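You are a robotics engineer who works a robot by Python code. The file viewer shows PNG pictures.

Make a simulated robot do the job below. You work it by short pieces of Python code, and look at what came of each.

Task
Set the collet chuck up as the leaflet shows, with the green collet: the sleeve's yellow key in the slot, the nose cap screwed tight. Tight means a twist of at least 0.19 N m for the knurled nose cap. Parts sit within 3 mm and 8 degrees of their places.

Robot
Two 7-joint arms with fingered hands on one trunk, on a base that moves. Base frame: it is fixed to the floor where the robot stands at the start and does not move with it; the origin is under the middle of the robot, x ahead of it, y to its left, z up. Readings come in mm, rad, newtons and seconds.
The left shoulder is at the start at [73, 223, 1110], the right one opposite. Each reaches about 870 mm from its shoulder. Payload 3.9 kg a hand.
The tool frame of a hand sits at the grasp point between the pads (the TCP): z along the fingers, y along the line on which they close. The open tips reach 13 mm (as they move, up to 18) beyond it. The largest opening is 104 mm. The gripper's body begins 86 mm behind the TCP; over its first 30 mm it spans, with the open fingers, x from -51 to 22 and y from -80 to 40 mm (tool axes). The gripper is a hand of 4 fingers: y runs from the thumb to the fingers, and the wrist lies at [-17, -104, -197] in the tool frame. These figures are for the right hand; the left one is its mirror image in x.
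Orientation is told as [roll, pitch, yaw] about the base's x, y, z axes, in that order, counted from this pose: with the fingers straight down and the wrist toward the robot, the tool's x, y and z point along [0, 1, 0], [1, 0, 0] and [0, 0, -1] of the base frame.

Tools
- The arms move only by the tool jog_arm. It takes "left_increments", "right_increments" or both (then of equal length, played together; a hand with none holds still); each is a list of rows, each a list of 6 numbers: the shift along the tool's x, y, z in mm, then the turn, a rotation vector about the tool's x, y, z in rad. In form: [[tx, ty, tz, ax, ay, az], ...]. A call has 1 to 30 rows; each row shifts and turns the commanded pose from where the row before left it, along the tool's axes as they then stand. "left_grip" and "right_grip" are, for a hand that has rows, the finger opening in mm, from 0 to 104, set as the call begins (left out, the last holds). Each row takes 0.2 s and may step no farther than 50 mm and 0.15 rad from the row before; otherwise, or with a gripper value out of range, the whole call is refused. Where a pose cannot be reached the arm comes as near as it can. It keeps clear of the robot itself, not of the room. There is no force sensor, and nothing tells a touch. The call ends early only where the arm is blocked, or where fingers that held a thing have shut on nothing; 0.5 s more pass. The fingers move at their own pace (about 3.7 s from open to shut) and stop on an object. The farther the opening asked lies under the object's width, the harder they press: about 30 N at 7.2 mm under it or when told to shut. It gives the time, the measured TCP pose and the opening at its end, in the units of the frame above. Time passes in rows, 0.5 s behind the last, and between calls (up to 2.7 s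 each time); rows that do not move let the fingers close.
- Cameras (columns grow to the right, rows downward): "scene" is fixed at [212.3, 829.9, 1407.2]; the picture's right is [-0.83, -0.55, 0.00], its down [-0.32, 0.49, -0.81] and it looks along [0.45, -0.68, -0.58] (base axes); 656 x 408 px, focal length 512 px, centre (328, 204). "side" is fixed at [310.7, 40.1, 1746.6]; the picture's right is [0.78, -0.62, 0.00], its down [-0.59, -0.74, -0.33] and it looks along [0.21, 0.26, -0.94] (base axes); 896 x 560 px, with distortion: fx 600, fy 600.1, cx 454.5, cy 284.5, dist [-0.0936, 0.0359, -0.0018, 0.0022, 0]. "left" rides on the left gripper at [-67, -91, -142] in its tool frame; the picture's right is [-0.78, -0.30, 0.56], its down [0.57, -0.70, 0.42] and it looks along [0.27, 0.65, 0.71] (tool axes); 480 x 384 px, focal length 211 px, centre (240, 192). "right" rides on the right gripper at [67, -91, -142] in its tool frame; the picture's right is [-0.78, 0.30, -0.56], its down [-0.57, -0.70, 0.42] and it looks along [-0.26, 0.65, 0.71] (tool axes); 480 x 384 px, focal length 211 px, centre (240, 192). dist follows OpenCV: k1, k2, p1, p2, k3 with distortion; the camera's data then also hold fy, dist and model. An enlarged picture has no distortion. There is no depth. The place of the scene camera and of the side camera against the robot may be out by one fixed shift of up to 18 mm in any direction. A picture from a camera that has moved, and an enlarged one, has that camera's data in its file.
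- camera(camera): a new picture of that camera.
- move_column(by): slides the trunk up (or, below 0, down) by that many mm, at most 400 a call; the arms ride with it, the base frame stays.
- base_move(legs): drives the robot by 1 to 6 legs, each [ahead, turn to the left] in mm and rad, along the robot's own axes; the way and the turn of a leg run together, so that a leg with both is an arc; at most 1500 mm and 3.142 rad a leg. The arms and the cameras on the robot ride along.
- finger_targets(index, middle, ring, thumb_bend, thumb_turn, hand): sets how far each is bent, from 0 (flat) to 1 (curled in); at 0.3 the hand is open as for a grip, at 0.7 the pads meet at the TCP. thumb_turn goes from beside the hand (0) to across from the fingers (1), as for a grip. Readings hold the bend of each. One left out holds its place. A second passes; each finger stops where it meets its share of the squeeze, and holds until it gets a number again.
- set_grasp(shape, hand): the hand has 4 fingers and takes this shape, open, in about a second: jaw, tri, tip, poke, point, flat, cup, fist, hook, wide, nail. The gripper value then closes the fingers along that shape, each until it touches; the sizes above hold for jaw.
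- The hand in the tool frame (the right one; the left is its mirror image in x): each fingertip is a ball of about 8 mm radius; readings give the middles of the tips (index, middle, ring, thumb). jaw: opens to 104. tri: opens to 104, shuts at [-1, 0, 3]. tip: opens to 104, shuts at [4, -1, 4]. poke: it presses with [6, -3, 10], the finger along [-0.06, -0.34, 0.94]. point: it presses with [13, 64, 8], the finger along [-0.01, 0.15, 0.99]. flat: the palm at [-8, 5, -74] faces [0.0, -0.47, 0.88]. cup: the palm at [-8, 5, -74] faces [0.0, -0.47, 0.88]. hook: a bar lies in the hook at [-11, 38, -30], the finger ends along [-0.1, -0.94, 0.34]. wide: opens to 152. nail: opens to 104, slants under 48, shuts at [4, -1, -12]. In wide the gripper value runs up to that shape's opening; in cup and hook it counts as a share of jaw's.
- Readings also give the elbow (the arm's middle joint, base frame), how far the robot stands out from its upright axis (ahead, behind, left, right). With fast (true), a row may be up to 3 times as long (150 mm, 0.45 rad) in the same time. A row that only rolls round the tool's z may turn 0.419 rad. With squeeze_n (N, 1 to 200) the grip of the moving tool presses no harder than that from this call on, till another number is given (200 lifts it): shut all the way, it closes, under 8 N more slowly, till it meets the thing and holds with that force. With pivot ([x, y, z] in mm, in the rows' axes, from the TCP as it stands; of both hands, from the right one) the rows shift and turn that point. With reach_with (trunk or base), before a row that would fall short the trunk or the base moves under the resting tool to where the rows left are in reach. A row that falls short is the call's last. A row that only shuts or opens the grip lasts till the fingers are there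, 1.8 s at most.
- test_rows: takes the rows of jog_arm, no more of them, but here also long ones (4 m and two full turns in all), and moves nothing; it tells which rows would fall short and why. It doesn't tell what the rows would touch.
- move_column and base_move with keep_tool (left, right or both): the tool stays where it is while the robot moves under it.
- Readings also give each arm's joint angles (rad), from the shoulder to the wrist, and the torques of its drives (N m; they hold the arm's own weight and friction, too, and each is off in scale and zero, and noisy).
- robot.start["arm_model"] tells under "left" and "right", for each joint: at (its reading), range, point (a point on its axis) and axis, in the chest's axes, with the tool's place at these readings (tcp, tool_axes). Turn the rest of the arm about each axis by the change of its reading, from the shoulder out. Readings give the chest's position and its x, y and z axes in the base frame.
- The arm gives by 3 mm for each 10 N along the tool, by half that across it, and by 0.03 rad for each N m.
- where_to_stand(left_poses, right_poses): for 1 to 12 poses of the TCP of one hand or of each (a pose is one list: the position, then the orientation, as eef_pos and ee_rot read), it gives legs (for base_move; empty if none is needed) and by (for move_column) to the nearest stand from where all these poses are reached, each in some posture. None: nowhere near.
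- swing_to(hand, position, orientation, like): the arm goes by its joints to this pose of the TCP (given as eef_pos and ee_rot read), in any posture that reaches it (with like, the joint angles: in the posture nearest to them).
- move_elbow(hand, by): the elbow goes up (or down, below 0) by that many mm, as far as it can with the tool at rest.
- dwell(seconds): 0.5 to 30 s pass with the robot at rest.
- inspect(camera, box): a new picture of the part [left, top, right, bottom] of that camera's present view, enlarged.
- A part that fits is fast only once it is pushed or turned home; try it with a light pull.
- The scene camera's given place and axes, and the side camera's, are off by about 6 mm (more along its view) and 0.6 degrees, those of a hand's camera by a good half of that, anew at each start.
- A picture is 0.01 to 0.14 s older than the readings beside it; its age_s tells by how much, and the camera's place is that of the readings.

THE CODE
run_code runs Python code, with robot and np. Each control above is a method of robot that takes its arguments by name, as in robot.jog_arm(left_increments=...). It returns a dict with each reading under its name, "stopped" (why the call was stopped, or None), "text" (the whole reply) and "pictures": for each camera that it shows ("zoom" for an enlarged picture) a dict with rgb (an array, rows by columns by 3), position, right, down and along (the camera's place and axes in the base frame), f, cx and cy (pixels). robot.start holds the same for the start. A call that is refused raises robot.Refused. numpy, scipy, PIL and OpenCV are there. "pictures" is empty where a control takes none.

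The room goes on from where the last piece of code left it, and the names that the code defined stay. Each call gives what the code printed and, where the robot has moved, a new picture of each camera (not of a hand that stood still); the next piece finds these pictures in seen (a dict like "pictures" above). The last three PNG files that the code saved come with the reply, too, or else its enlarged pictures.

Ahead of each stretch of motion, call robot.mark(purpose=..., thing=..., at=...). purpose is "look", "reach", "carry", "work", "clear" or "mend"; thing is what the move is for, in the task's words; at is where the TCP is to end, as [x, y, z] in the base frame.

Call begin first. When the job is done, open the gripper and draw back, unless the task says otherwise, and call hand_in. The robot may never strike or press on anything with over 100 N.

Request:
begin()

```text
The code runs in /workdir/runs/start0.
t: 0.0
left_eef_pos: [472.3, 379.2, 1072.5]
left_ee_rot: [-0.002, 0.001, 0.001]
left_grip_width: 103.8
left_shape: jaw
left_bend: [0.3, 0.3, 0.3, 0.3, 0.98]
left_fingertips: [[-11.2, 58.5, 3.3], [11.5, 59.1, 3.4], [34.3, 60.1, 0.2], [-0.1, -59.3, 0.8]]
left_joint angles: [0.166, 1.244, 0.443, 2.258, 1.283, -1.716, 0.56]
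left_joint torques: [8.14, 9.62, 7.51, 0.87, -0.9, 0.66, 0.1]
left_elbow: [125.0, 499.7, 1035.9]
right_eef_pos: [606.0, -34.8, 1067.7]
right_ee_rot: [-0.001, -0.001, 0.0]
right_grip_width: 103.5
right_shape: jaw
right_bend: [0.3, 0.3, 0.3, 0.3, 0.98]
right_fingertips: [[11.7, 59.5, 2.9], [-11.5, 59.7, 3.3], [-35.5, 59.0, 0.5], [0.6, -60.2, 1.3]]
right_joint angles: [1.555, 0.881, -0.99, 1.531, -1.963, 1.522, -2.203]
right_joint torques: [18.79, 4.9, 8.15, -0.14, 0.11, -0.61, 0.11]
right_elbow: [348.2, -342.2, 1179.7]
trunk travel left (down, up): [-562.0, 378.0]
robot x, y, heading: [2.2, 0.4, -0.0]
stands out: [683.0, 235.0, 576.0, 419.0]
chest position: [-1.3, -1.3, 1109.2]
chest axes: [[1.0, 0.0, -0.0002], [0.0, 1.0, -0.0001], [0.0002, 0.0001, 1.0]]
at 0 s; pictures: scene, right, left, side
```

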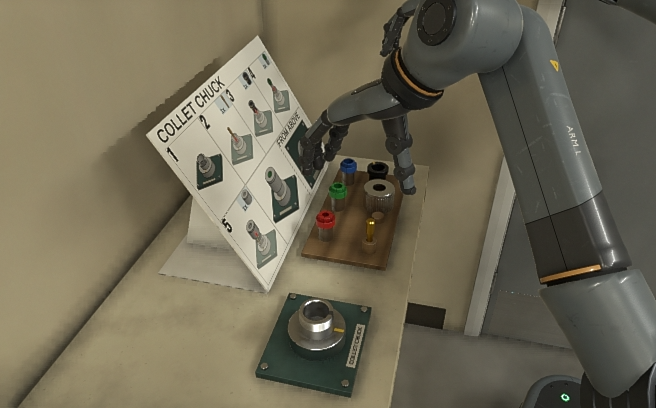

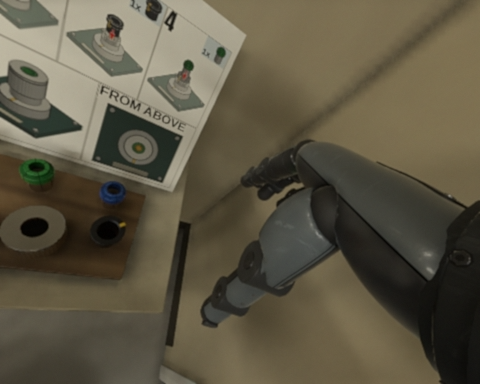

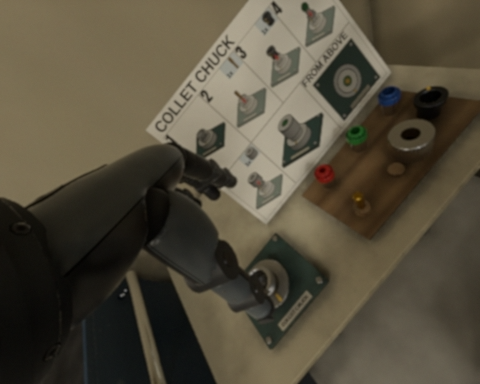

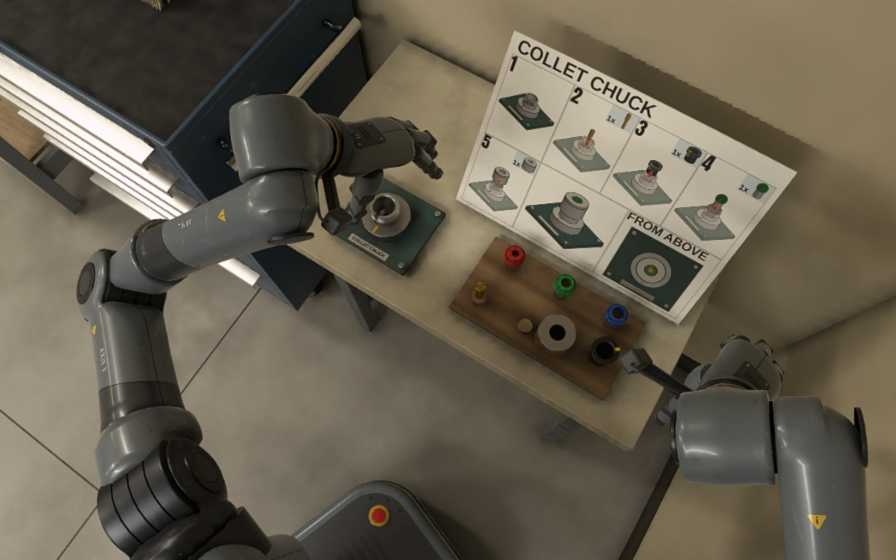

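```python
from PIL import Image
import os
def save(p,name): Image.fromarray(p['rgb']).save(name)
def insp(cam,box,name):
    r=robot.inspect(camera=cam,box=box); p=r['pictures']['zoom']; save(p,name); return p
p1=insp('side',[470,30,650,170],'a.png')
p2=insp('side',[605,110,795,260],'b.png')
p3=insp('side',[455,125,635,265],'c.png')
print({k:v for k,v in p1.items() if k!='rgb'}, p1['rgb'].shape)
print(robot.start.keys())
```

```text
{'position': array([ 310.7,   40.1, 1746.6]), 'right': array([ 0.7817, -0.6236,  0.    ]), 'down': array([-0.5876, -0.7367, -0.3347]), 'along': array([ 0.2087,  0.2616, -0.9423]), 'f': 2329.2, 'cx': 30.9, 'cy': 1008.4, 'age_s': 0.035} (563, 896, 3)
dict_keys(['stopped', 'text', 't', 'left_eef_pos', 'left_ee_rot', 'left_grip_width', 'left_shape', 'left_bend', 'left_fingertips', 'left_joint angles', 'left_joint torques', 'left_elbow', 'right_eef_pos', 'right_ee_rot', 'right_grip_width', 'right_shape', 'right_bend', 'right_fingertips', 'right_joint angles', 'right_joint torques', 'right_elbow', 'trunk travel left (down, up)', 'robot x, y, heading', 'stands out', 'chest position', 'chest axes', 'pictures', 'arm_model'])
at 0 s; pictures: a.png, b.png, c.png
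```

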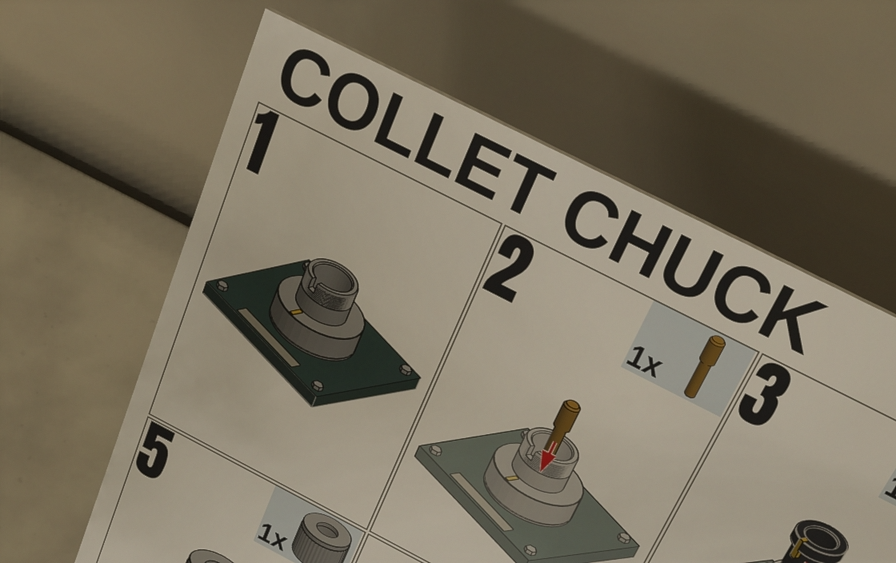

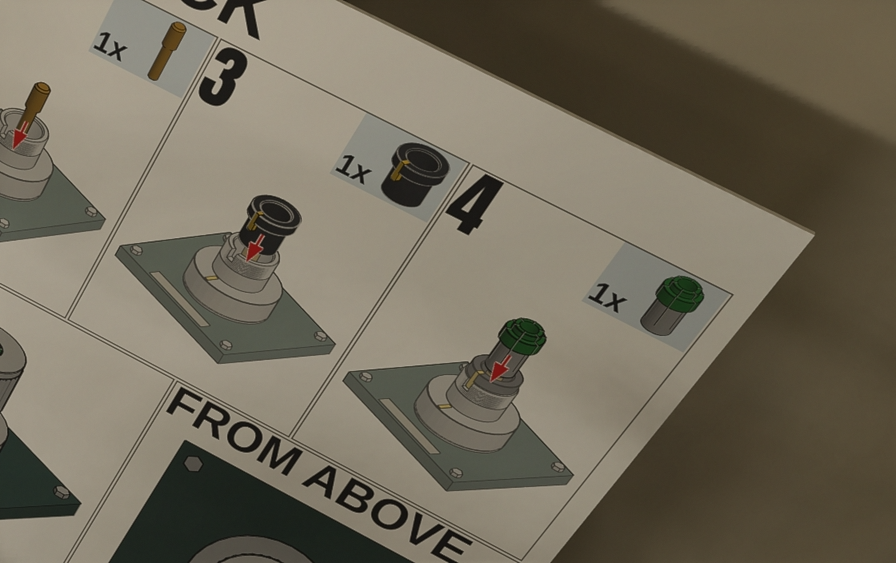

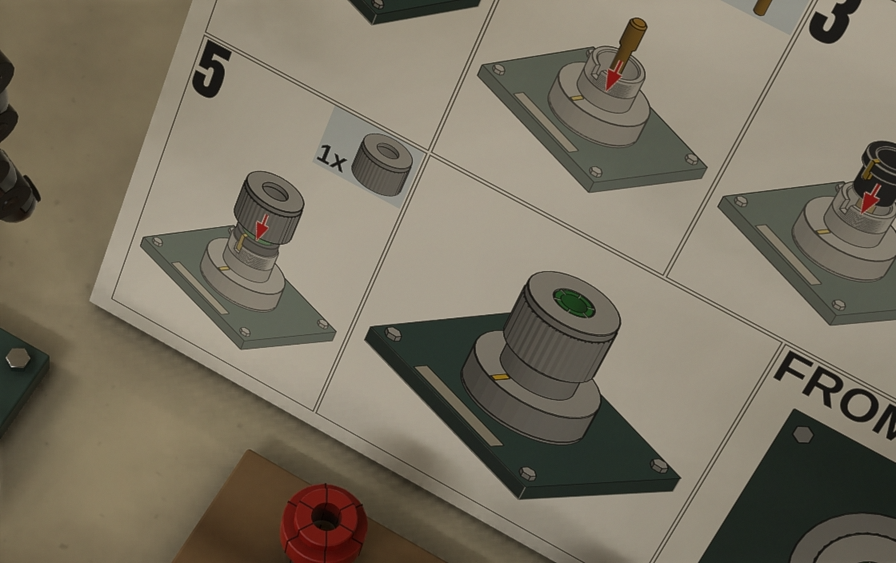

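```python
pS_tray=insp('side',[440,230,660,400],'a.png')
pS_ch=insp('side',[330,170,450,280],'b.png')
p3=insp('side',[590,200,730,320],'c.png')
print(robot.start['arm_model'])
```

```text
{'left': {'at': [0.16581, 1.24372, 0.44314, 2.25828, 1.28247, -1.71531, 0.56077], 'range': [[-1.15192, 2.96706], [-0.40143, 2.56563], [-2.56563, 2.56563], [0.03491, 2.51327], [-2.86234, 2.86234], [-2.00713, 2.00713], [-3.00197, 3.00197]], 'point': [[69.8, 153.4, 0.1], [73.2, 222.8, 0.4], [81.6, 304.8, -26.8], [126.1, 498.8, -74.0], [207.6, 465.0, -3.4], [368.8, 395.2, 159.8], [401.9, 395.2, 115.9]], 'axis': [[0.0001, -0.9553, -0.2956], [0.9862, -0.0488, 0.1579], [-0.0969, -0.9447, 0.3134], [0.5438, -0.314, -0.7783], [-0.5828, 0.526, -0.6194], [-0.4244, -0.847, -0.3201], [-0.6019, -0.0002, 0.7986]], 'slides': [False, False, False, False, False, False, False], 'tcp': [473.3, 378.5, -36.7], 'tool_axes': [[-0.0004, 1.0, 0.0], [1.0, 0.0004, 0.0001], [0.0001, 0.0, -1.0]]}, 'right': {'at': [1.55491, 0.88122, -0.9896, 1.53118, -1.96297, 1.52245, -2.20295], 'range': [[-1.15192, 2.96706], [-0.40143, 2.56563], [-2.56563, 2.56563], [0.03491, 2.51327], [-2.86234, 2.86234], [-2.00713, 2.00713], [-3.00197, 3.00197]], 'point': [[69.8, -153.7, 0.1], [90.3, -217.2, 19.4], [162.8, -263.0, 32.3], [345.9, -345.4, 71.9], [424.8, -274.2, 110.5], [501.1, -51.0, 154.1], [534.2, -51.0, 110.2]], 'axis': [[-0.0001, -0.9554, 0.2954], [-0.0158, -0.2954, -0.9553], [0.8357, -0.5284, 0.1496], [-0.2882, -0.1901, 0.9385], [0.5003, 0.8058, 0.3168], [-0.6443, 0.5909, -0.4854], [0.6019, 0.0003, -0.7986]], 'slides': [False, False, False, False, False, False, False], 'tcp': [605.6, -34.2, -42.5], 'tool_axes': [[-0.0001, 1.0, 0.0003], [1.0, 0.0001, 0.0001], [0.0001, 0.0003, -1.0]]}}
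at 0 s; pictures: a.png, b.png, c.png
```

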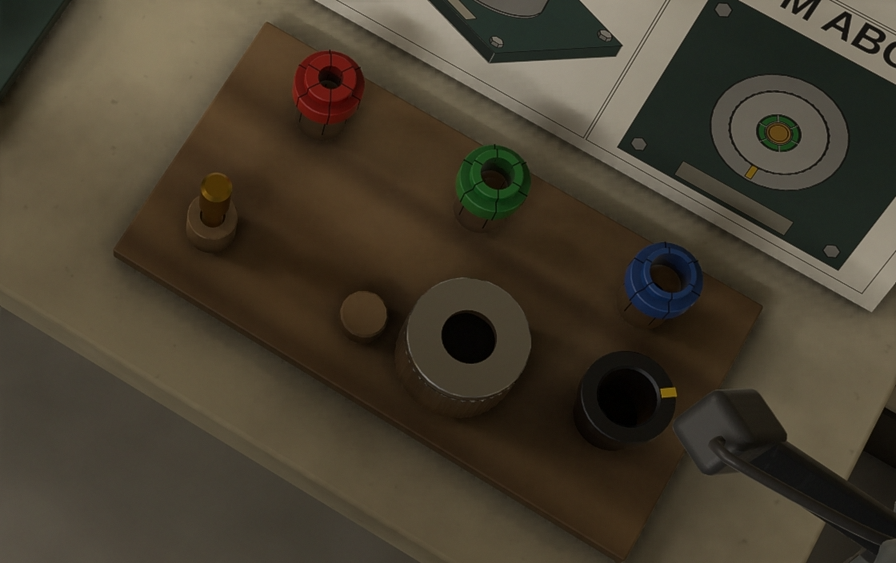

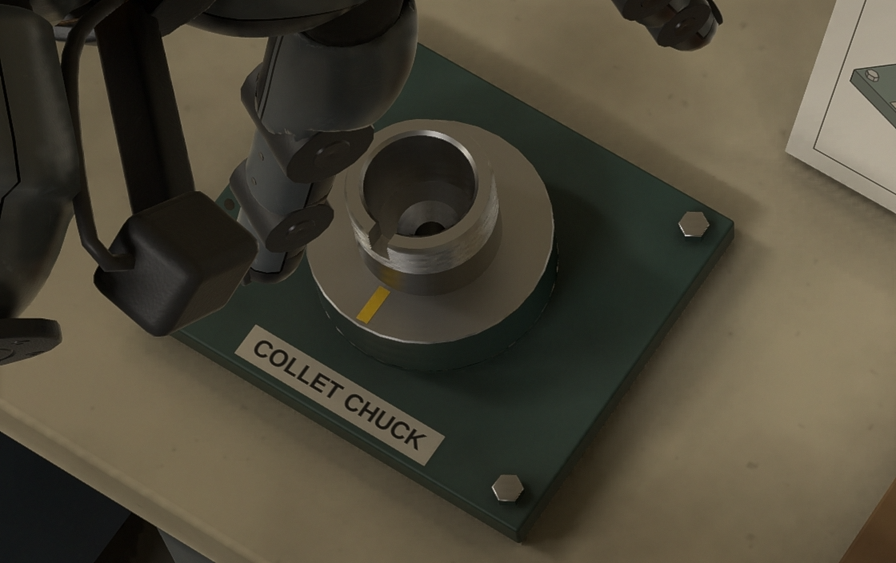

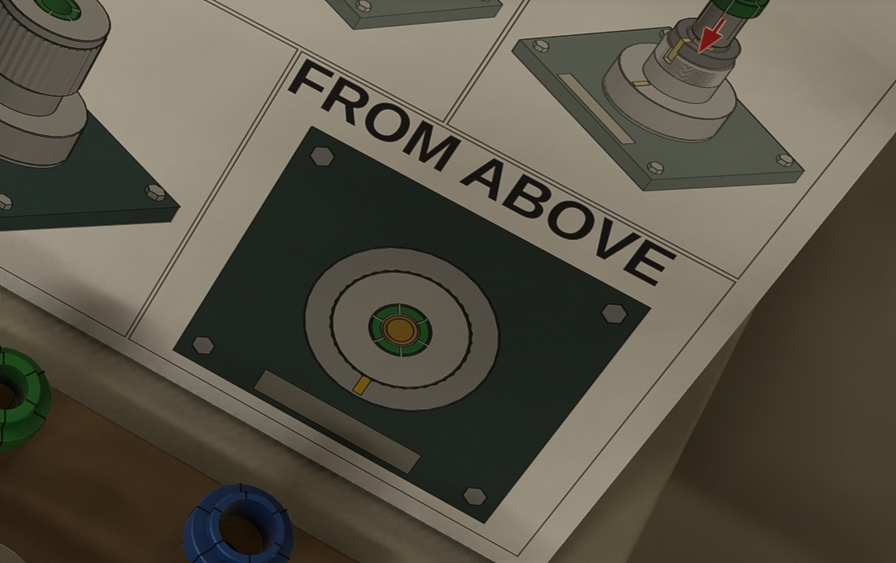

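```python
pC_tray=insp('scene',[290,150,420,275],'a.png')
pC_ch=insp('scene',[250,285,380,400],'b.png')
pL_tray=insp('left',[295,70,480,245],'c.png')
```

```text
at 0 s; pictures: a.png, b.png, c.png
```

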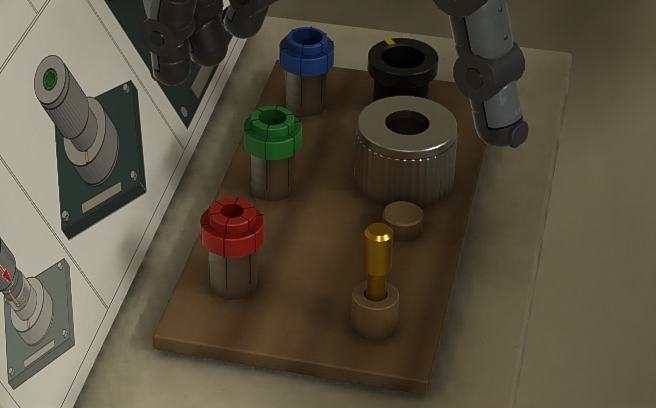

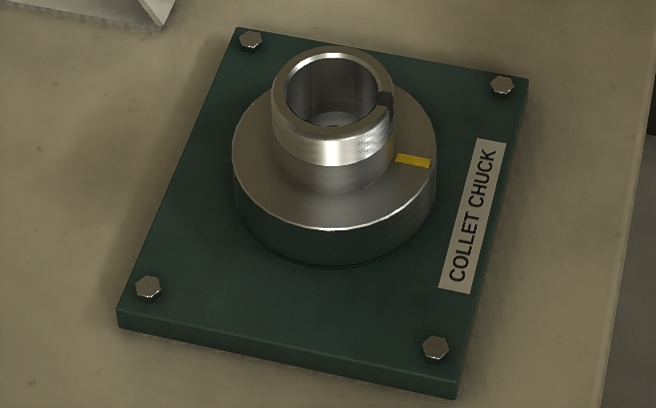

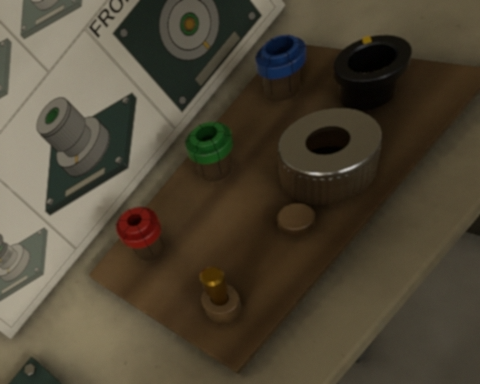

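```python
pR_tray=insp('right',[0,140,160,290],'c.png')
pL_ch=insp('left',[215,225,345,355],'b.png')
pS_pin=insp('side',[445,260,545,340],'a.png')
for n,p in [('R',pR_tray),('L',pL_tray),('S',pS_tray),('C',pC_tray)]:
    print(n,{k:v for k,v in p.items() if k!='rgb'})
for n,p in robot.start['pictures'].items():
    print(n,{k:v for k,v in p.items() if k!='rgb'})
```

```text
R {'position': array([ 514.7,   32.7, 1209.6]), 'right': array([ 0.2969, -0.7751,  0.5577]), 'down': array([-0.7009, -0.5736, -0.4238]), 'along': array([ 0.6484, -0.265 , -0.7137]), 'f': 540.9, 'cx': 614.4, 'cy': 133.1, 'age_s': 0.016}
L {'position': array([ 383.2,  312. , 1214.1]), 'right': array([-0.2962, -0.7757, -0.5572]), 'down': array([-0.7008,  0.5729, -0.4249]), 'along': array([ 0.6489,  0.2646, -0.7133]), 'f': 463.6, 'cx': -46.6, 'cy': 267.7, 'age_s': 0.02}
S {'position': array([ 310.7,   40.1, 1746.6]), 'right': array([ 0.7817, -0.6236,  0.    ]), 'down': array([-0.5876, -0.7367, -0.3347]), 'along': array([ 0.2087,  0.2616, -0.9423]), 'f': 1963.9, 'cx': 131.3, 'cy': 179.4, 'age_s': 0.035}
C {'position': array([ 212.3,  829.9, 1407.2]), 'right': array([-0.8341, -0.5516,  0.    ]), 'down': array([-0.3223,  0.4873, -0.8116]), 'along': array([ 0.4477, -0.6769, -0.5842]), 'f': 1671.2, 'cx': 239.9, 'cy': 176.3, 'age_s': 0.047}
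scene {'position': array([ 212.3,  829.9, 1407.2]), 'right': array([-0.8341, -0.5516,  0.    ]), 'down': array([-0.3223,  0.4873, -0.8116]), 'along': array([ 0.4477, -0.6769, -0.5842]), 'f': 512.0, 'cx': 328.0, 'cy': 204.0, 'age_s': 0.047}
right {'position': array([ 514.7,   32.7, 1209.6]), 'right': array([ 0.2969, -0.7751,  0.5577]), 'down': array([-0.7009, -0.5736, -0.4238]), 'along': array([ 0.6484, -0.265 , -0.7137]), 'f': 211.3, 'cx': 240.0, 'cy': 192.0, 'age_s': 0.016}
left {'position': array([ 383.2,  312. , 1214.1]), 'right': array([-0.2962, -0.7757, -0.5572]), 'down': array([-0.7008,  0.5729, -0.4249]), 'along': array([ 0.6489,  0.2646, -0.7133]), 'f': 211.3, 'cx': 240.0, 'cy': 192.0, 'age_s': 0.02}
side {'position': array([ 310.7,   40.1, 1746.6]), 'right': array([ 0.7817, -0.6236,  0.    ]), 'down': array([-0.5876, -0.7367, -0.3347]), 'along': array([ 0.2087,  0.2616, -0.9423]), 'f': 600.0, 'cx': 454.5, 'cy': 284.5, 'fy': 600.1, 'dist': array([-0.0936,  0.0359, -0.0018,  0.0022,  0.    ]), 'model': 'radial', 'age_s': 0.035}
at 0 s; pictures: c.png, b.png, a.png
```

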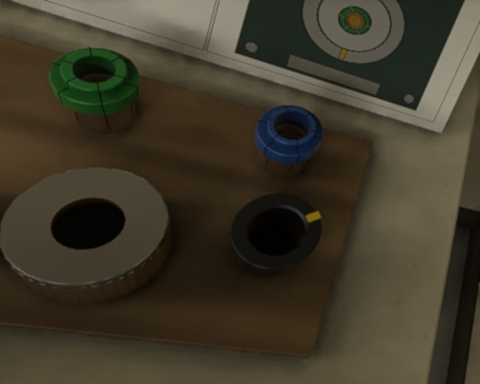

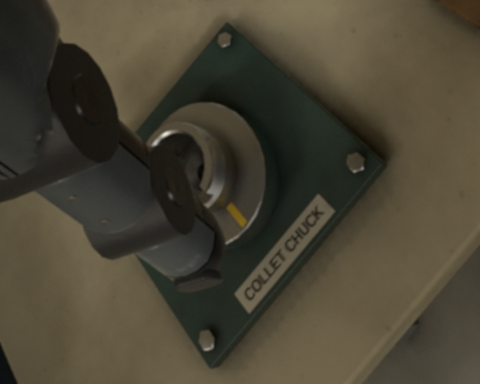

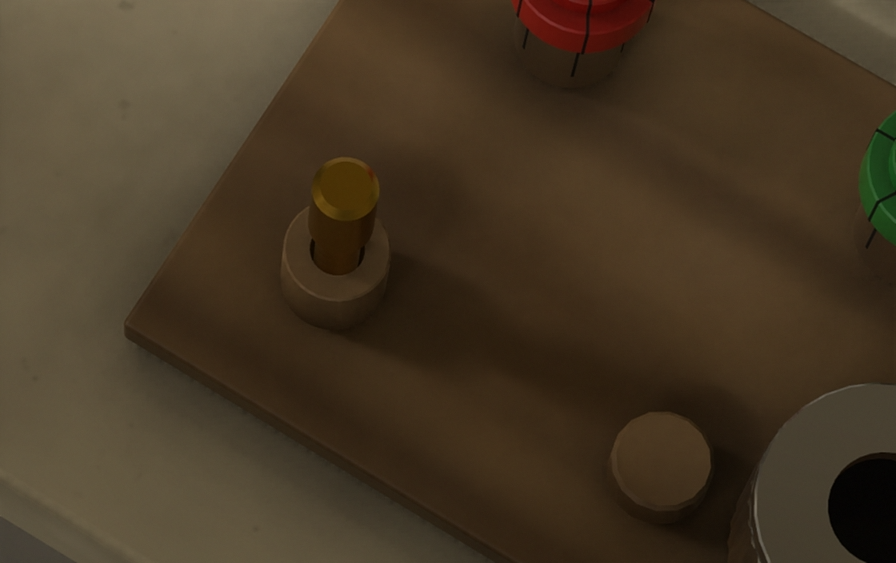

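```python
from scipy.optimize import least_squares
from scipy.spatial.transform import Rotation as Rot
def camR(p): 
    M=np.array([p['right'],p['down'],p['along']]).T
    u,s,vt=np.linalg.svd(M); return u@vt
corr={k:np.zeros(6) for k in 'SCLR'}
def cpose(p,c):
    R=camR(p); d=corr[c] if isinstance(c,str) else c
    return np.array(p['position'])+R@d[:3], R@Rot.from_rotvec(d[3:]).as_matrix()
def proj(p,c,X):
    o,R=cpose(p,c); q=(np.asarray(X,float)-o)@R
    return np.stack([p['cx']+p['f']*q[...,0]/q[...,2],p['cy']+p['f']*q[...,1]/q[...,2]],-1)
def ray(p,c,uv):
    o,R=cpose(p,c); d=R@np.array([(uv[0]-p['cx'])/p['f'],(uv[1]-p['cy'])/p['f'],1]); return o,d/np.linalg.norm(d)
def onz(p,c,uv,z):
    o,d=ray(p,c,uv); return o+d*(z-o[2])/d[2]
def tri(obs):
    A=np.zeros((3,3));b=np.zeros(3)
    for p,c,uv in obs:
        o,d=ray(p,c,uv);M=np.eye(3)-np.outer(d,d);A+=M;b+=M@o
    return np.linalg.solve(A,b)
OBS=[]
def add(p,c,d):
    for k,v in d.items(): OBS.append((k,p,c,np.array(v,float)))
add(pS_tray,'S',dict(pin=(216,187),red=(330,76),green=(497,174),blue=(669,272),cap=(469,337),sleeve=(628,396),tNL=(114,251),tFL=(267,21),tFR=(762,306),tNR=(622,560),peg=(364,313)))
add(pC_tray,'C',dict(pin=(378,231),red=(232,210),green=(273,117),blue=(307,39),cap=(407,122),sleeve=(403,55),peg=(403,213),tNL=(430,382),tFL=(154,336),tFR=(279,60)))
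add(pL_tray,'L',dict(pin=(211,274),red=(136,220),green=(208,135),blue=(282,48),cap=(329,140),sleeve=(372,58),peg=(295,216),tNL=(239,368),tFL=(91,272)))
add(pR_tray,'R',dict(green=(93,67),blue=(290,123),cap=(88,223),sleeve=(277,230),tFR=(373,142),tNR=(312,353)))
add(pS_ch,'S',dict(bFR=(693,222),bNR=(508,487),ch=(421,189)))
add(pC_ch,'C',dict(bFR=(250,38),bNR=(502,83),bFL=(148,285),bNL=(435,346),ch=(332,90)))
add(pL_ch,'L',dict(bFR=(224,39),bNR=(356,161),bNL=(206,340)))
def BA(OBS,verbose=True):
    names=[n for n in dict.fromkeys(o[0] for o in OBS) if sum(o[0]==n for o in OBS)>1]
    X0=np.array([tri([(p,c,uv) for k,p,c,uv in OBS if k==n]) for n in names])
    cams='SCLR'
    def res(x):
        cc={c:x[6*i:6*i+6] for i,c in enumerate(cams)}; sh=x[24:27]; X=x[27:].reshape(-1,3); r=[]
        for k,p,c,uv in OBS:
            if k in names: r+=list((proj(p,cc[c],X[names.index(k)])-uv)/1.0)
        for c in 'SC':
            p=robot.start['pictures']['side' if c=='S' else 'scene']
            r+=list((cc[c][:3]-camR(p).T@sh)/np.array([4,4,7]))+list(cc[c][3:]/0.007)
        for c in 'LR': r+=list(cc[c][:3]/np.array([2,2,3.5]))+list(cc[c][3:]/0.004)
        r+=list(sh/8)
        return np.array(r)
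    s=least_squares(res,np.r_[np.zeros(27),X0.ravel()],x_scale='jac')
    for i,c in enumerate(cams): corr[c]=s.x[6*i:6*i+6]
    P={n:s.x[27:].reshape(-1,3)[i] for i,n in enumerate(names)}
    cov=np.linalg.inv(s.jac.T@s.jac); sd=np.sqrt(np.diag(cov))
    if verbose:
        print('cost',s.cost,len(s.fun),'shift',s.x[24:27])
        for c in cams: print(c,corr[c][:3].round(1),corr[c][3:].round(4))
        for i,n in enumerate(names): print(n,P[n].round(1),sd[27+3*i:30+3*i].round(1))
    return P
np.set_printoptions(suppress=True,linewidth=160,precision=3)
P=BA(OBS)
```

```text
cost 22.013632060302843 119 shift [ 2.82   7.856 -0.74 ]
S [-2.3 -7.6  3.9] [-0.002 -0.002 -0.003]
C [-7.8  4.5 -7.2] [-0.002 -0.01   0.006]
L [ 0.8 -1.  -6.7] [ 0.003  0.005 -0.002]
R [-1.6 -0.7  3.8] [-0.    -0.002  0.003]
pin [528.1 256.6 895.4] [2.3 1.9 3.4]
red [608.1 268.9 883.4] [2.6 1.9 3.6]
green [638.  183.3 882.2] [2.7 1.8 3.7]
blue [667.6  99.  881.6] [3.  1.9 3.9]
cap [578.4 133.5 872.5] [2.5 1.8 3.8]
sleeve [617.3  68.4 870.2] [2.7 2.  4. ]
tNL [484.1 277.1 831.9] [2.2 2.  3.9]
tFL [620.4 324.7 832.2] [2.7 2.1 4. ]
tFR [711.7  61.5 831.8] [3.4 2.1 4.6]
tNR [583.1  13.1 804.9] [3.1 2.3 8.7]
peg [556.  176.5 844. ] [2.4 1.8 4. ]
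bFR [569.1 416.8 837.8] [2.5 2.5 3.9]
bNR [465.5 379.5 837.5] [2.2 2.3 3.8]
ch [495.7 458.3 887.4] [2.3 2.7 3.5]
bNL [421.  502.6 838.8] [2.3 3.  3.8]
at 0 s; pictures: none, as the robot has not moved
```

```python
def zoomat(cam,X,half,name=None,pic=None):
    c={'side':'S','scene':'C','left':'L','right':'R'}[cam]
    p=pic if pic is not None else (robot.start['pictures'][cam] if c in 'SC' else robot.camera(camera=cam)['pictures'][cam])
    uv=proj(p,c,X)
    if 'dist' in p:
        x=(uv[0]-p['cx'])/p['f'];y=(uv[1]-p['cy'])/p['f'];k1,k2,p1_,p2_,k3=p['dist'];r2=x*x+y*y;g=1+k1*r2+k2*r2*r2
        uv=np.array([p['cx']+p['f']*(x*g+2*p1_*x*y+p2_*(r2+2*x*x)),p['cy']+p['f']*(y*g+p1_*(r2+2*y*y)+2*p2_*x*y)])
    H,W=p['rgb'].shape[:2]; hw=half*W/H
    box=[int(max(0,uv[0]-hw)),int(max(0,uv[1]-half)),int(min(W,uv[0]+hw)),int(min(H,uv[1]+half))]
    r=robot.inspect(camera=cam,box=box); q=r['pictures']['zoom']
    if name: save(q,name)
    return q
zS_ch=zoomat('side',P['ch']-[0,0,15],30,'a.png')
zC_ch=zoomat('scene',P['ch']-[0,0,15],34,'b.png')
zC_pin=zoomat('scene',P['pin']-[0,0,30],24,'c.png')
print(zS_ch['f'],zC_ch['f'],zC_pin['f'])
```

```text
5551.7 3053.4 4352.0
at 0 s; pictures: a.png, b.png, c.png
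```

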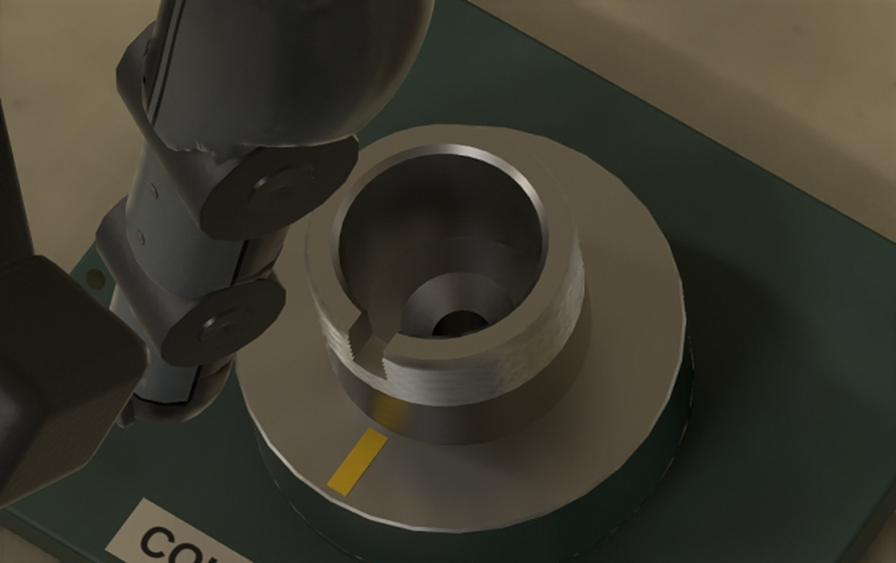

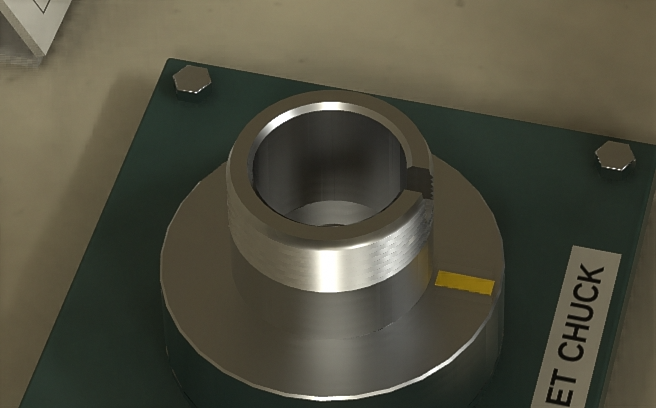

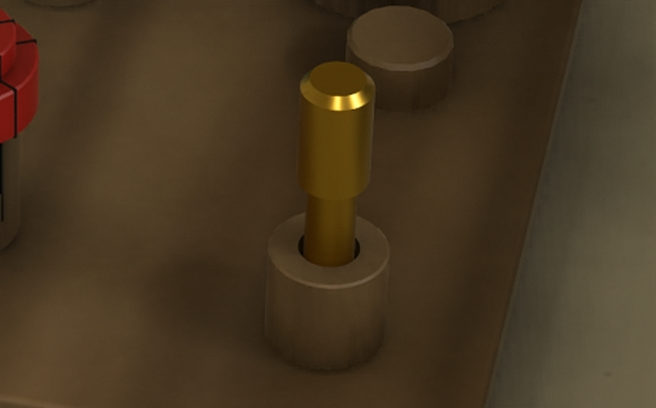

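```python
zC_g=zoomat('scene',P['green']-[0,0,25],24,'a.png')
zC_cap=zoomat('scene',(P['cap']+P['sleeve'])/2-[0,0,20],32,'b.png')
zS_sl=zoomat('side',(P['cap']+P['sleeve'])/2-[0,0,15],34,'c.png')
zS_g=zoomat('side',P['green']-[0,0,15],30)
zS_pin=zoomat('side',P['pin']-[0,0,15],30)
```

```text
at 0 s; pictures: a.png, b.png, c.png
```

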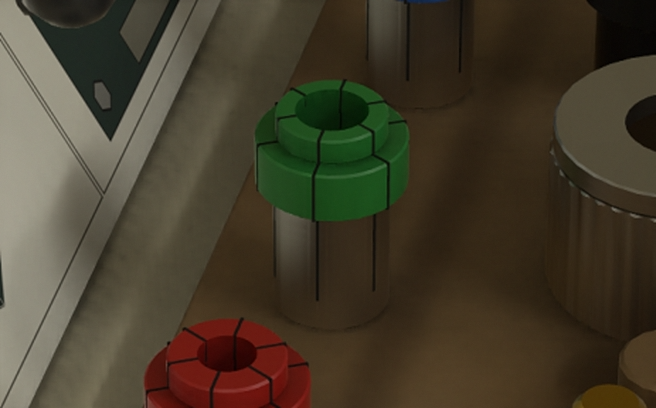

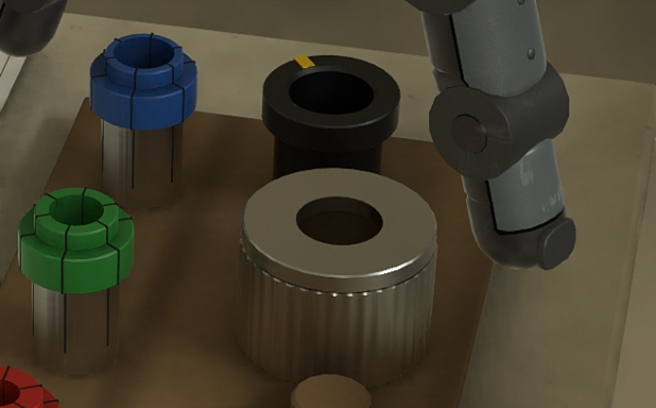

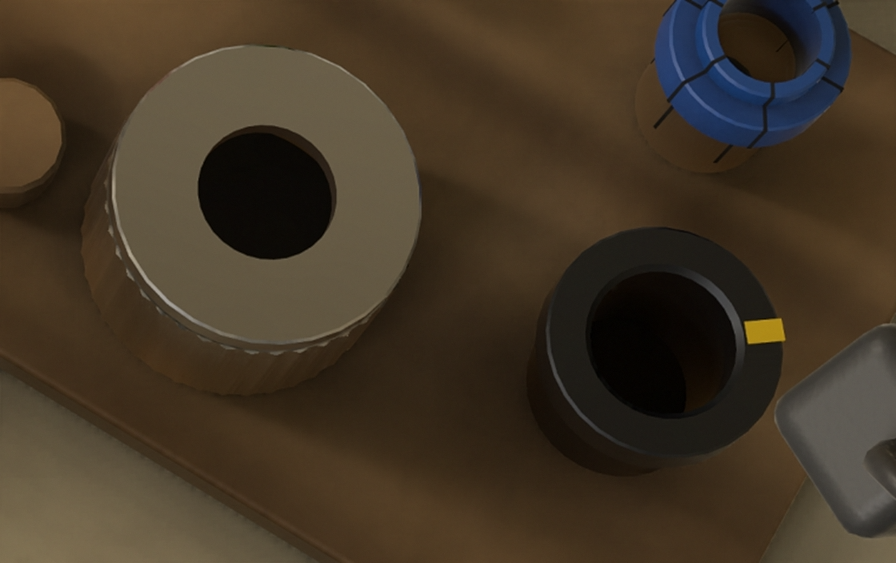

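```python
OBS=[o for o in OBS if o[0]!='tNR']
OBS=[o for o in OBS if not (o[0] in('ch','cap','sleeve') and o[2] in 'SC') and not (o[0] in ('pin','green') and o[2]=='C')]
add(zS_ch,'S',dict(ch=(439.5,241.5),y1=(370,429),y2=(388,438),y3=(345,496),y4=(327,486)))
add(zC_ch,'C',dict(ch=(328.7,163),y1=(435,286),y2=(439,270),y3=(494,280),y4=(492,295)))
add(zC_pin,'C',dict(pin=(337.5,78.5)))
add(zC_g,'C',dict(green=(332,109.5)))
add(zC_cap,'C',dict(cap=(339.5,220),sleeve=(331.5,90)))
add(zS_sl,'S',dict(cap=(267,192),sleeve=(665.5,340.5)))
P=BA(OBS)
def fitrz(xy,obs,r0,z0,fixz=False):
    def res(v):
        z=z0 if fixz else v[1]
        return [np.linalg.norm(onz(p,c,uv,z)[:2]-xy[:2])-v[0] for p,c,uvs in obs for uv in uvs]
    s=least_squares(res,[r0,z0]); return 'D=%.1f z=%.1f'%(2*s.x[0],s.x[1]),s.fun.round(1)
c=P['ch']
print('chamfer out',fitrz(c,[(zS_ch,'S',[(330,243),(549,243),(441,144),(440,339)]),(zC_ch,'C',[(246,165),(411,162),(329,102),(329,226)])],17,887))
print('bore',fitrz(c,[(zS_ch,'S',[(339,243),(542,243),(441,154)]),(zC_ch,'C',[(252,168),(405,165),(329,110)])],17,887))
print('rim',fitrz(c,[(zS_ch,'S',[(305,245),(578,240),(442,364)]),(zC_ch,'C',[(227,168),(431,166),(329,89)])],17,887))
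print('thread bottom',fitrz(c,[(zS_ch,'S',[(445,405),(584,285)]),(zC_ch,'C',[(330,292),(229,225)])],22,870))
print('flange',fitrz(c,[(zS_ch,'S',[(686,315),(455,531),(236,350)]),(zC_ch,'C',[(161,265),(504,255),(332,400)])],37,860))
print('funnel top',fitrz(c,[(zS_ch,'S',[(402,315),(460,272),(512,302),(425,283)]),(zC_ch,'C',[(330,200),(290,213),(370,211)])],10,860))
print('hole',fitrz(c,[(zS_ch,'S',[(433,332),(460,310),(487,326),(443,316)]),(zC_ch,'C',[(332,224)])],5,850))
c=P['pin']
print('pin top',fitrz(c,[(zC_pin,'C',[(309,79),(366,79),(338,61),(338,96)])],5,895))
print('pin head up',fitrz(c,[(zC_pin,'C',[(300,88),(375,88),(338,110)])],5,895))
print('pin head low',fitrz(c,[(zC_pin,'C',[(298,178),(371,180),(334,200)])],5,875))
print('pin shaft px',(356-305)/(375-300))
print('holder top',fitrz(c,[(zC_pin,'C',[(268,247),(391,250),(329,288)])],10,855))
print('holder hole',fitrz(c,[(zC_pin,'C',[(298,247),(360,248),(329,266)])],10,855))
print('holder bot',fitrz(c,[(zC_pin,'C',[(265,328),(385,332),(325,369)])],10,835))
c=P['green']
print('g hole',fitrz(c,[(zC_g,'C',[(295,110),(369,110),(332,89),(332,130)])],7,882))
print('g top',fitrz(c,[(zC_g,'C',[(274,114),(389,114),(332,80),(332,145)])],7,882))
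print('g collar top',fitrz(c,[(zC_g,'C',[(254,141),(410,141),(332,184)])],14,876))
print('g collar bot',fitrz(c,[(zC_g,'C',[(255,178),(409,178),(332,221)])],14,866))
print('g bot',fitrz(c,[(zC_g,'C',[(274,297),(390,297),(332,331)])],14,836))
c=P['cap']
print('cap hole',fitrz(c,[(zS_sl,'S',[(198,190),(336,195),(267,125),(267,259)])],14,872))
print('cap top',fitrz(c,[(zS_sl,'S',[(111,190),(422,200),(265,44),(267,345)]),(zC_cap,'C',[(242,222),(437,222),(339,168),(339,277)])],28,872))
print('cap bot',fitrz(c,[(zS_sl,'S',[(81,245),(240,394)]),(zC_cap,'C',[(236,325),(432,330)])],28,832))
c=P['sleeve']
print('sl top',fitrz(c,[(zS_sl,'S',[(547,340),(783,350),(665,227),(665,456)]),(zC_cap,'C',[(262,92),(401,92),(331,55),(331,128)])],21,872))
print('sl cham',fitrz(c,[(zS_sl,'S',[(586,338),(746,345),(665,264),(665,418)])],21,872))
print('sl bore',fitrz(c,[(zS_sl,'S',[(590,340),(736,345),(663,272),(665,415)])],21,872))
print('sl flange bot',fitrz(c,[(zC_cap,'C',[(263,112),(399,112),(331,148)])],21,862))
print('sl bot',fitrz(c,[(zS_sl,'S',[(527,380),(625,475),(555,445)])],17,832))
print('sl body px',(382-274)/(401-262))
k=[onz(zS_sl,'S',uv,P['sleeve'][2]) for uv in [(745,321),(782,318),(785,341),(748,344)]]
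print(np.array(k)-P['sleeve']); d=np.mean(k,0)-P['sleeve']; print('key angle',np.degrees(np.arctan2(d[1],d[0])))
d=(P['y3']+P['y4'])/2-P['ch']; print('slot angle',np.degrees(np.arctan2(d[1],d[0])))
d=P['bNR']-P['bFR']; print(np.degrees(np.arctan2(d[1],d[0])))
k=[onz(zS_ch,'S',uv,P['ch'][2]) for uv in [(362,311),(398,332),(384,358),(348,334)]]
print(np.array(k)-P['ch'])
```

```text
cost 22.308898137211294 131 shift [ 2.533  7.797 -1.842]
S [-3.1 -5.7  5.4] [-0.001 -0.001 -0.004]
C [-8.8  5.1 -6.6] [-0.003 -0.009  0.006]
L [ 1.1 -0.8 -6. ] [ 0.003  0.005 -0.002]
R [-1.3 -1.   2.9] [-0.001 -0.002  0.001]
pin [527.7 256.8 895.8] [2.2 1.9 3.4]
red [608.  269.2 882.7] [2.6 1.9 3.6]
green [637.9 183.8 881.8] [2.7 1.8 3.7]
blue [667.5  99.4 881. ] [3.  1.9 3.9]
tNL [484.1 277.4 831.1] [2.2 2.  3.9]
tFL [620.3 325.1 831.6] [2.7 2.1 3.9]
tFR [711.6  61.9 831.2] [3.4 2.1 4.5]
peg [555.9 176.9 843.4] [2.4 1.8 4. ]
cap [578.3 134.1 871.8] [2.5 1.8 3.8]
sleeve [617.4  68.5 869.1] [2.7 2.  4. ]
bFR [569.  417.1 837.1] [2.5 2.5 3.8]
bNR [465.4 379.8 836.7] [2.2 2.3 3.8]
bNL [421.1 502.9 838.2] [2.3 3.  3.8]
ch [495.3 459.6 888.5] [2.3 2.6 3.5]
y1 [471.1 453.1 856.1] [2.2 2.6 3.7]
y2 [472.4 449.3 857.1] [2.2 2.6 3.7]
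y3 [460.  444.9 857.2] [2.2 2.6 3.7]
y4 [458.6 448.6 856.7] [2.2 2.6 3.7]
chamfer out ('D=37.2 z=888.6', array([ 0.1,  0.2,  0.1, -0.1, -0.1, -0. , -0.2, -0.1]))
bore ('D=34.7 z=887.2', array([ 0. ,  0.1,  0.2, -0.1, -0.1, -0.1]))
rim ('D=46.3 z=888.0', array([-0.1,  0.6, -0.2, -0.3, -0. , -0. ]))
thread bottom ('D=46.6 z=872.4', array([-0.1,  0.1,  0.1, -0.1]))
flange ('D=79.5 z=856.0', array([ 0.3, -0.1, -0.1, -0.3,  0.2,  0. ]))
funnel top ('D=18.4 z=865.1', array([ 0.2, -3.1,  0.9, -2.7,  0.7,  2.1,  1.9]))
hole ('D=8.3 z=863.3', array([ 1.9, -3.2,  2.6, -1.5,  0.1]))
pin top ('D=10.9 z=895.8', array([ 0., -0.,  0.,  0.]))
pin head up ('D=14.4 z=893.8', array([-0.,  0.,  0.]))
pin head low ('D=14.3 z=871.6', array([-0.3,  0.3,  0. ]))
pin shaft px 0.68
holder top ('D=24.2 z=853.5', array([-0.,  0.,  0.]))
holder hole ('D=12.2 z=854.0', array([ 0.1, -0.1, -0. ]))
holder bot ('D=24.0 z=832.4', array([ 0.1, -0.1, -0. ]))
g hole ('D=16.0 z=881.9', array([ 0.1, -0. , -0. , -0. ]))
g top ('D=25.0 z=881.2', array([ 0.1, -0.2,  0.1,  0.1]))
g collar top ('D=33.9 z=874.0', array([ 0., -0., -0.]))
g collar bot ('D=33.7 z=864.2', array([ 0., -0., -0.]))
g bot ('D=25.9 z=831.7', array([-0.,  0.,  0.]))
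cap hole ('D=25.3 z=872.1', array([ 0.1, -0.1,  0.1, -0. ]))
cap top ('D=57.0 z=871.4', array([ 0.1, -0.1,  0. ,  0.1,  0.1, -0.1, -0. , -0. ]))
cap bot ('D=58.5 z=833.9', array([ 0.2, -0.1, -0.1, -0. ]))
sl top ('D=43.0 z=868.8', array([-0. , -0.1, -0.1, -0.2,  0.2,  0. ,  0.1,  0.1]))
sl cham ('D=28.9 z=869.3', array([ 0. ,  0.2, -0.2, -0. ]))
sl bore ('D=26.7 z=867.2', array([-0.1,  0. , -0. ,  0.1]))
sl flange bot ('D=42.5 z=861.4', array([-0.1,  0.1,  0. ]))
sl bot ('D=34.3 z=831.7', array([ 0.1, -0.1, -0. ]))
sl body px 0.7769784172661871
[[ 13.908  -6.378   0.   ]
 [ 19.59  -10.161   0.   ]
 [ 17.048 -13.615   0.   ]
 [ 11.375  -9.837   0.   ]]
key angle -32.855639011330624
slot angle -160.43529781140356
-160.18256740165174
[[-18.107  -2.449   0.   ]
 [-15.62   -9.473   0.   ]
 [-20.362 -11.959   0.   ]
 [-22.52   -4.492   0.   ]]
at 0 s; pictures: none, as the robot has not moved
```

```python
c=P['ch']
for z0 in (830,845,855):
    print('funnel top',fitrz(c,[(zS_ch,'S',[(402,315),(460,272),(512,302),(425,283)])],10,z0))
    print('hole',fitrz(c,[(zS_ch,'S',[(433,332),(460,310),(487,326),(443,316)])],5,z0))
    print('floor',fitrz(c,[(zC_ch,'C',[(330,200),(290,213),(370,211)])],17,z0))
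q=insp('side',[622,152,682,200],'a.png')
q=insp('side',[562,120,616,168],'b.png')
q=insp('scene',[222,70,300,170],'c.png')
```

```text
funnel top ('D=20.4 z=856.9', array([ 0.1, -0.1, -0.1,  0. ]))
hole ('D=9.8 z=852.8', array([ 0.3, -0.1, -0.2,  0.1]))
floor ('D=27.3 z=860.9', array([-0. ,  0.2, -0.2]))
funnel top ('D=20.4 z=856.9', array([ 0.1, -0.1, -0.1,  0. ]))
hole ('D=9.8 z=852.8', array([ 0.3, -0.1, -0.2,  0.1]))
floor ('D=27.3 z=860.9', array([-0. ,  0.2, -0.2]))
funnel top ('D=20.4 z=856.9', array([ 0.1, -0.1, -0.1,  0. ]))
hole ('D=9.8 z=852.8', array([ 0.3, -0.1, -0.2,  0.1]))
floor ('D=27.3 z=860.9', array([-0. ,  0.2, -0.2]))
at 0 s; pictures: a.png, b.png, c.png
```

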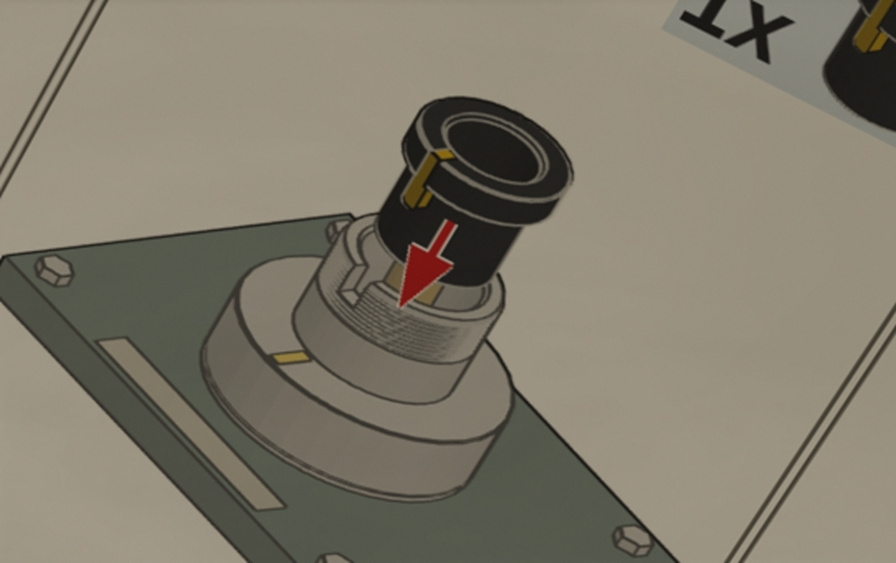

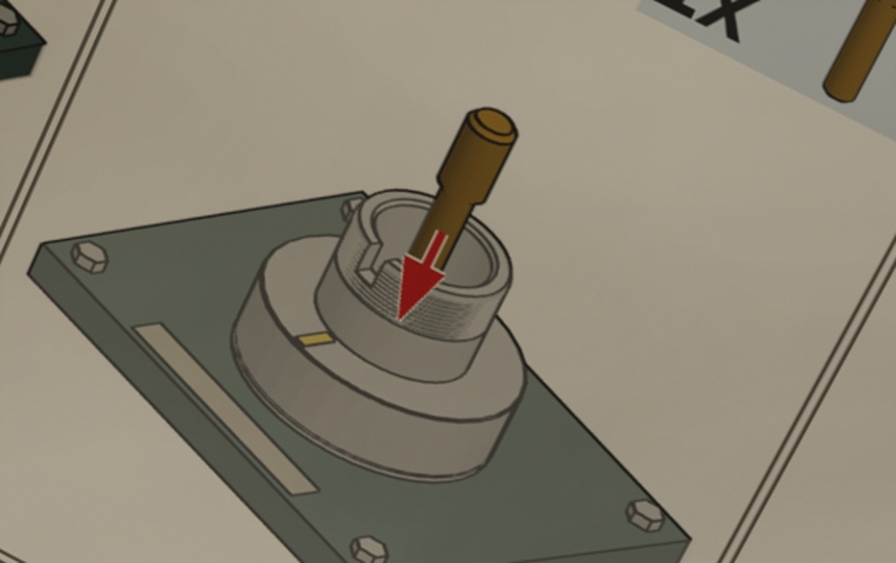

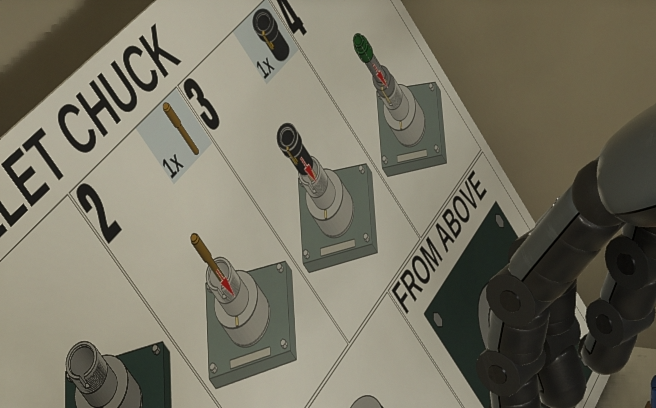

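```python
R0=np.array([[0,1,0],[1,0,0],[0,0,-1.]]).T
def Rof(rpy): return Rot.from_euler('xyz',rpy).as_matrix()@R0
def Ryaw(deg): return Rof([0,0,np.radians(deg)])
def rpyof(R): return Rot.from_matrix(R@R0.T).as_euler('xyz')
st=robot.start
cmd={h:(np.array(st[h+'_eef_pos'],float),Rof(st[h+'_ee_rot'])) for h in('left','right')}
def rows_from(p,R,poses):
    rows=[]
    for q,Q in poses:
        rows.append(list(R.T@(np.asarray(q)-p))+list(Rot.from_matrix(R.T@Q).as_rotvec())); p,R=np.asarray(q,float),Q
    return [[float(v) for v in r] for r in rows]
def test(h,poses):
    r=robot.test_rows(**{h+'_increments':rows_from(*cmd[h],poses)}); return r['text']
import cv2
def und(uv):
    p=st['pictures']['side'];K=np.array([[p['f'],0,p['cx']],[0,p['fy'],p['cy']],[0,0,1]])
    return cv2.undistortPoints(np.array([[uv]],float),K,p['dist'],P=K)[0,0]
pS0,pC0=st['pictures']['side'],st['pictures']['scene']
LF={}
for n,a,b in [('TL',(514,31),(146,133)),('TR',(797,172),(258,36)),('BL',(457,198),(267,290))]:
    LF[n]=tri([(pS0,'S',und(a)),(pC0,'C',b)]); print(n,LF[n])
ln=np.cross(LF['TR']-LF['TL'],LF['BL']-LF['TL']); ln/=np.linalg.norm(ln); 
if ln[2]<0: ln=-ln
print('normal',ln,[(k,round((P[k]-LF['BL'])@ln)) for k in('green','sleeve','cap','pin','ch')])
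def at(k,dz): return P[k]+[0,0,dz]
print(test('left',[(at('pin',40),Ryaw(0)),(at('pin',0),Ryaw(0)),(at('ch',80),Ryaw(0)),(at('ch',10),Ryaw(0))]+[(at('ch',10),Ryaw(-a)) for a in range(15,181,15)]))
print(test('left',[(at('ch',10),Ryaw(0))]+[(at('ch',10),Ryaw(a)) for a in range(15,181,15)]))
print(test('left',[(at('ch',80),Ryaw(0)),(at('sleeve',60),Ryaw(0)),(at('sleeve',0),Ryaw(0))]+[(at('sleeve',0),Ryaw(a)) for a in range(15,181,15)]))
```

```text
TL [ 754.623  472.892 1086.488]
TR [ 895.338   77.594 1085.081]
BL [615.399 422.835 828.148]
normal [-0.817 -0.293  0.497] [('green', 78), ('sleeve', 122), ('cap', 137), ('pin', 154), ('ch', 117)]
every row is in reach
left fingertips at the last pose, as now bent (base frame): [[438.0, 471.0, 896.0], [437.0, 448.0, 895.0], [437.0, 424.0, 899.0], [557.0, 459.0, 898.0]]
left hand would fall short: row 11, 12, 13 (row 11: joint 7 at its end (1 is at the shoulder); short by 1.0 mm and 0.105 rad; another posture of the arm reaches the last pose; with reach_with the robot looks for a place from which the rows are in reach)
left fingertips at the last pose, as now bent (base frame): [[438.0, 471.0, 896.0], [437.0, 448.0, 895.0], [437.0, 424.0, 899.0], [557.0, 459.0, 898.0]]
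left hand would fall short: row 6, 7, 8, 9, 10, 11, 12, 13, 14, 15 (row 6: the arm would meet the other arm; short by 1.0 mm and 0.087 rad; no clear posture reaches the last pose from here; it does with the base 100.0 mm ahead and 0.0 to the left; it does with the tool turned by [0.0, -0.524, 0.0] rad about the base axes; with reach_with the robot looks for a place from which the rows are in reach)
left fingertips at the last pose, as now bent (base frame): [[560.0, 80.0, 866.0], [559.0, 57.0, 865.0], [559.0, 33.0, 869.0], [679.0, 68.0, 868.0]]
at 0 s; pictures: scene, side
```

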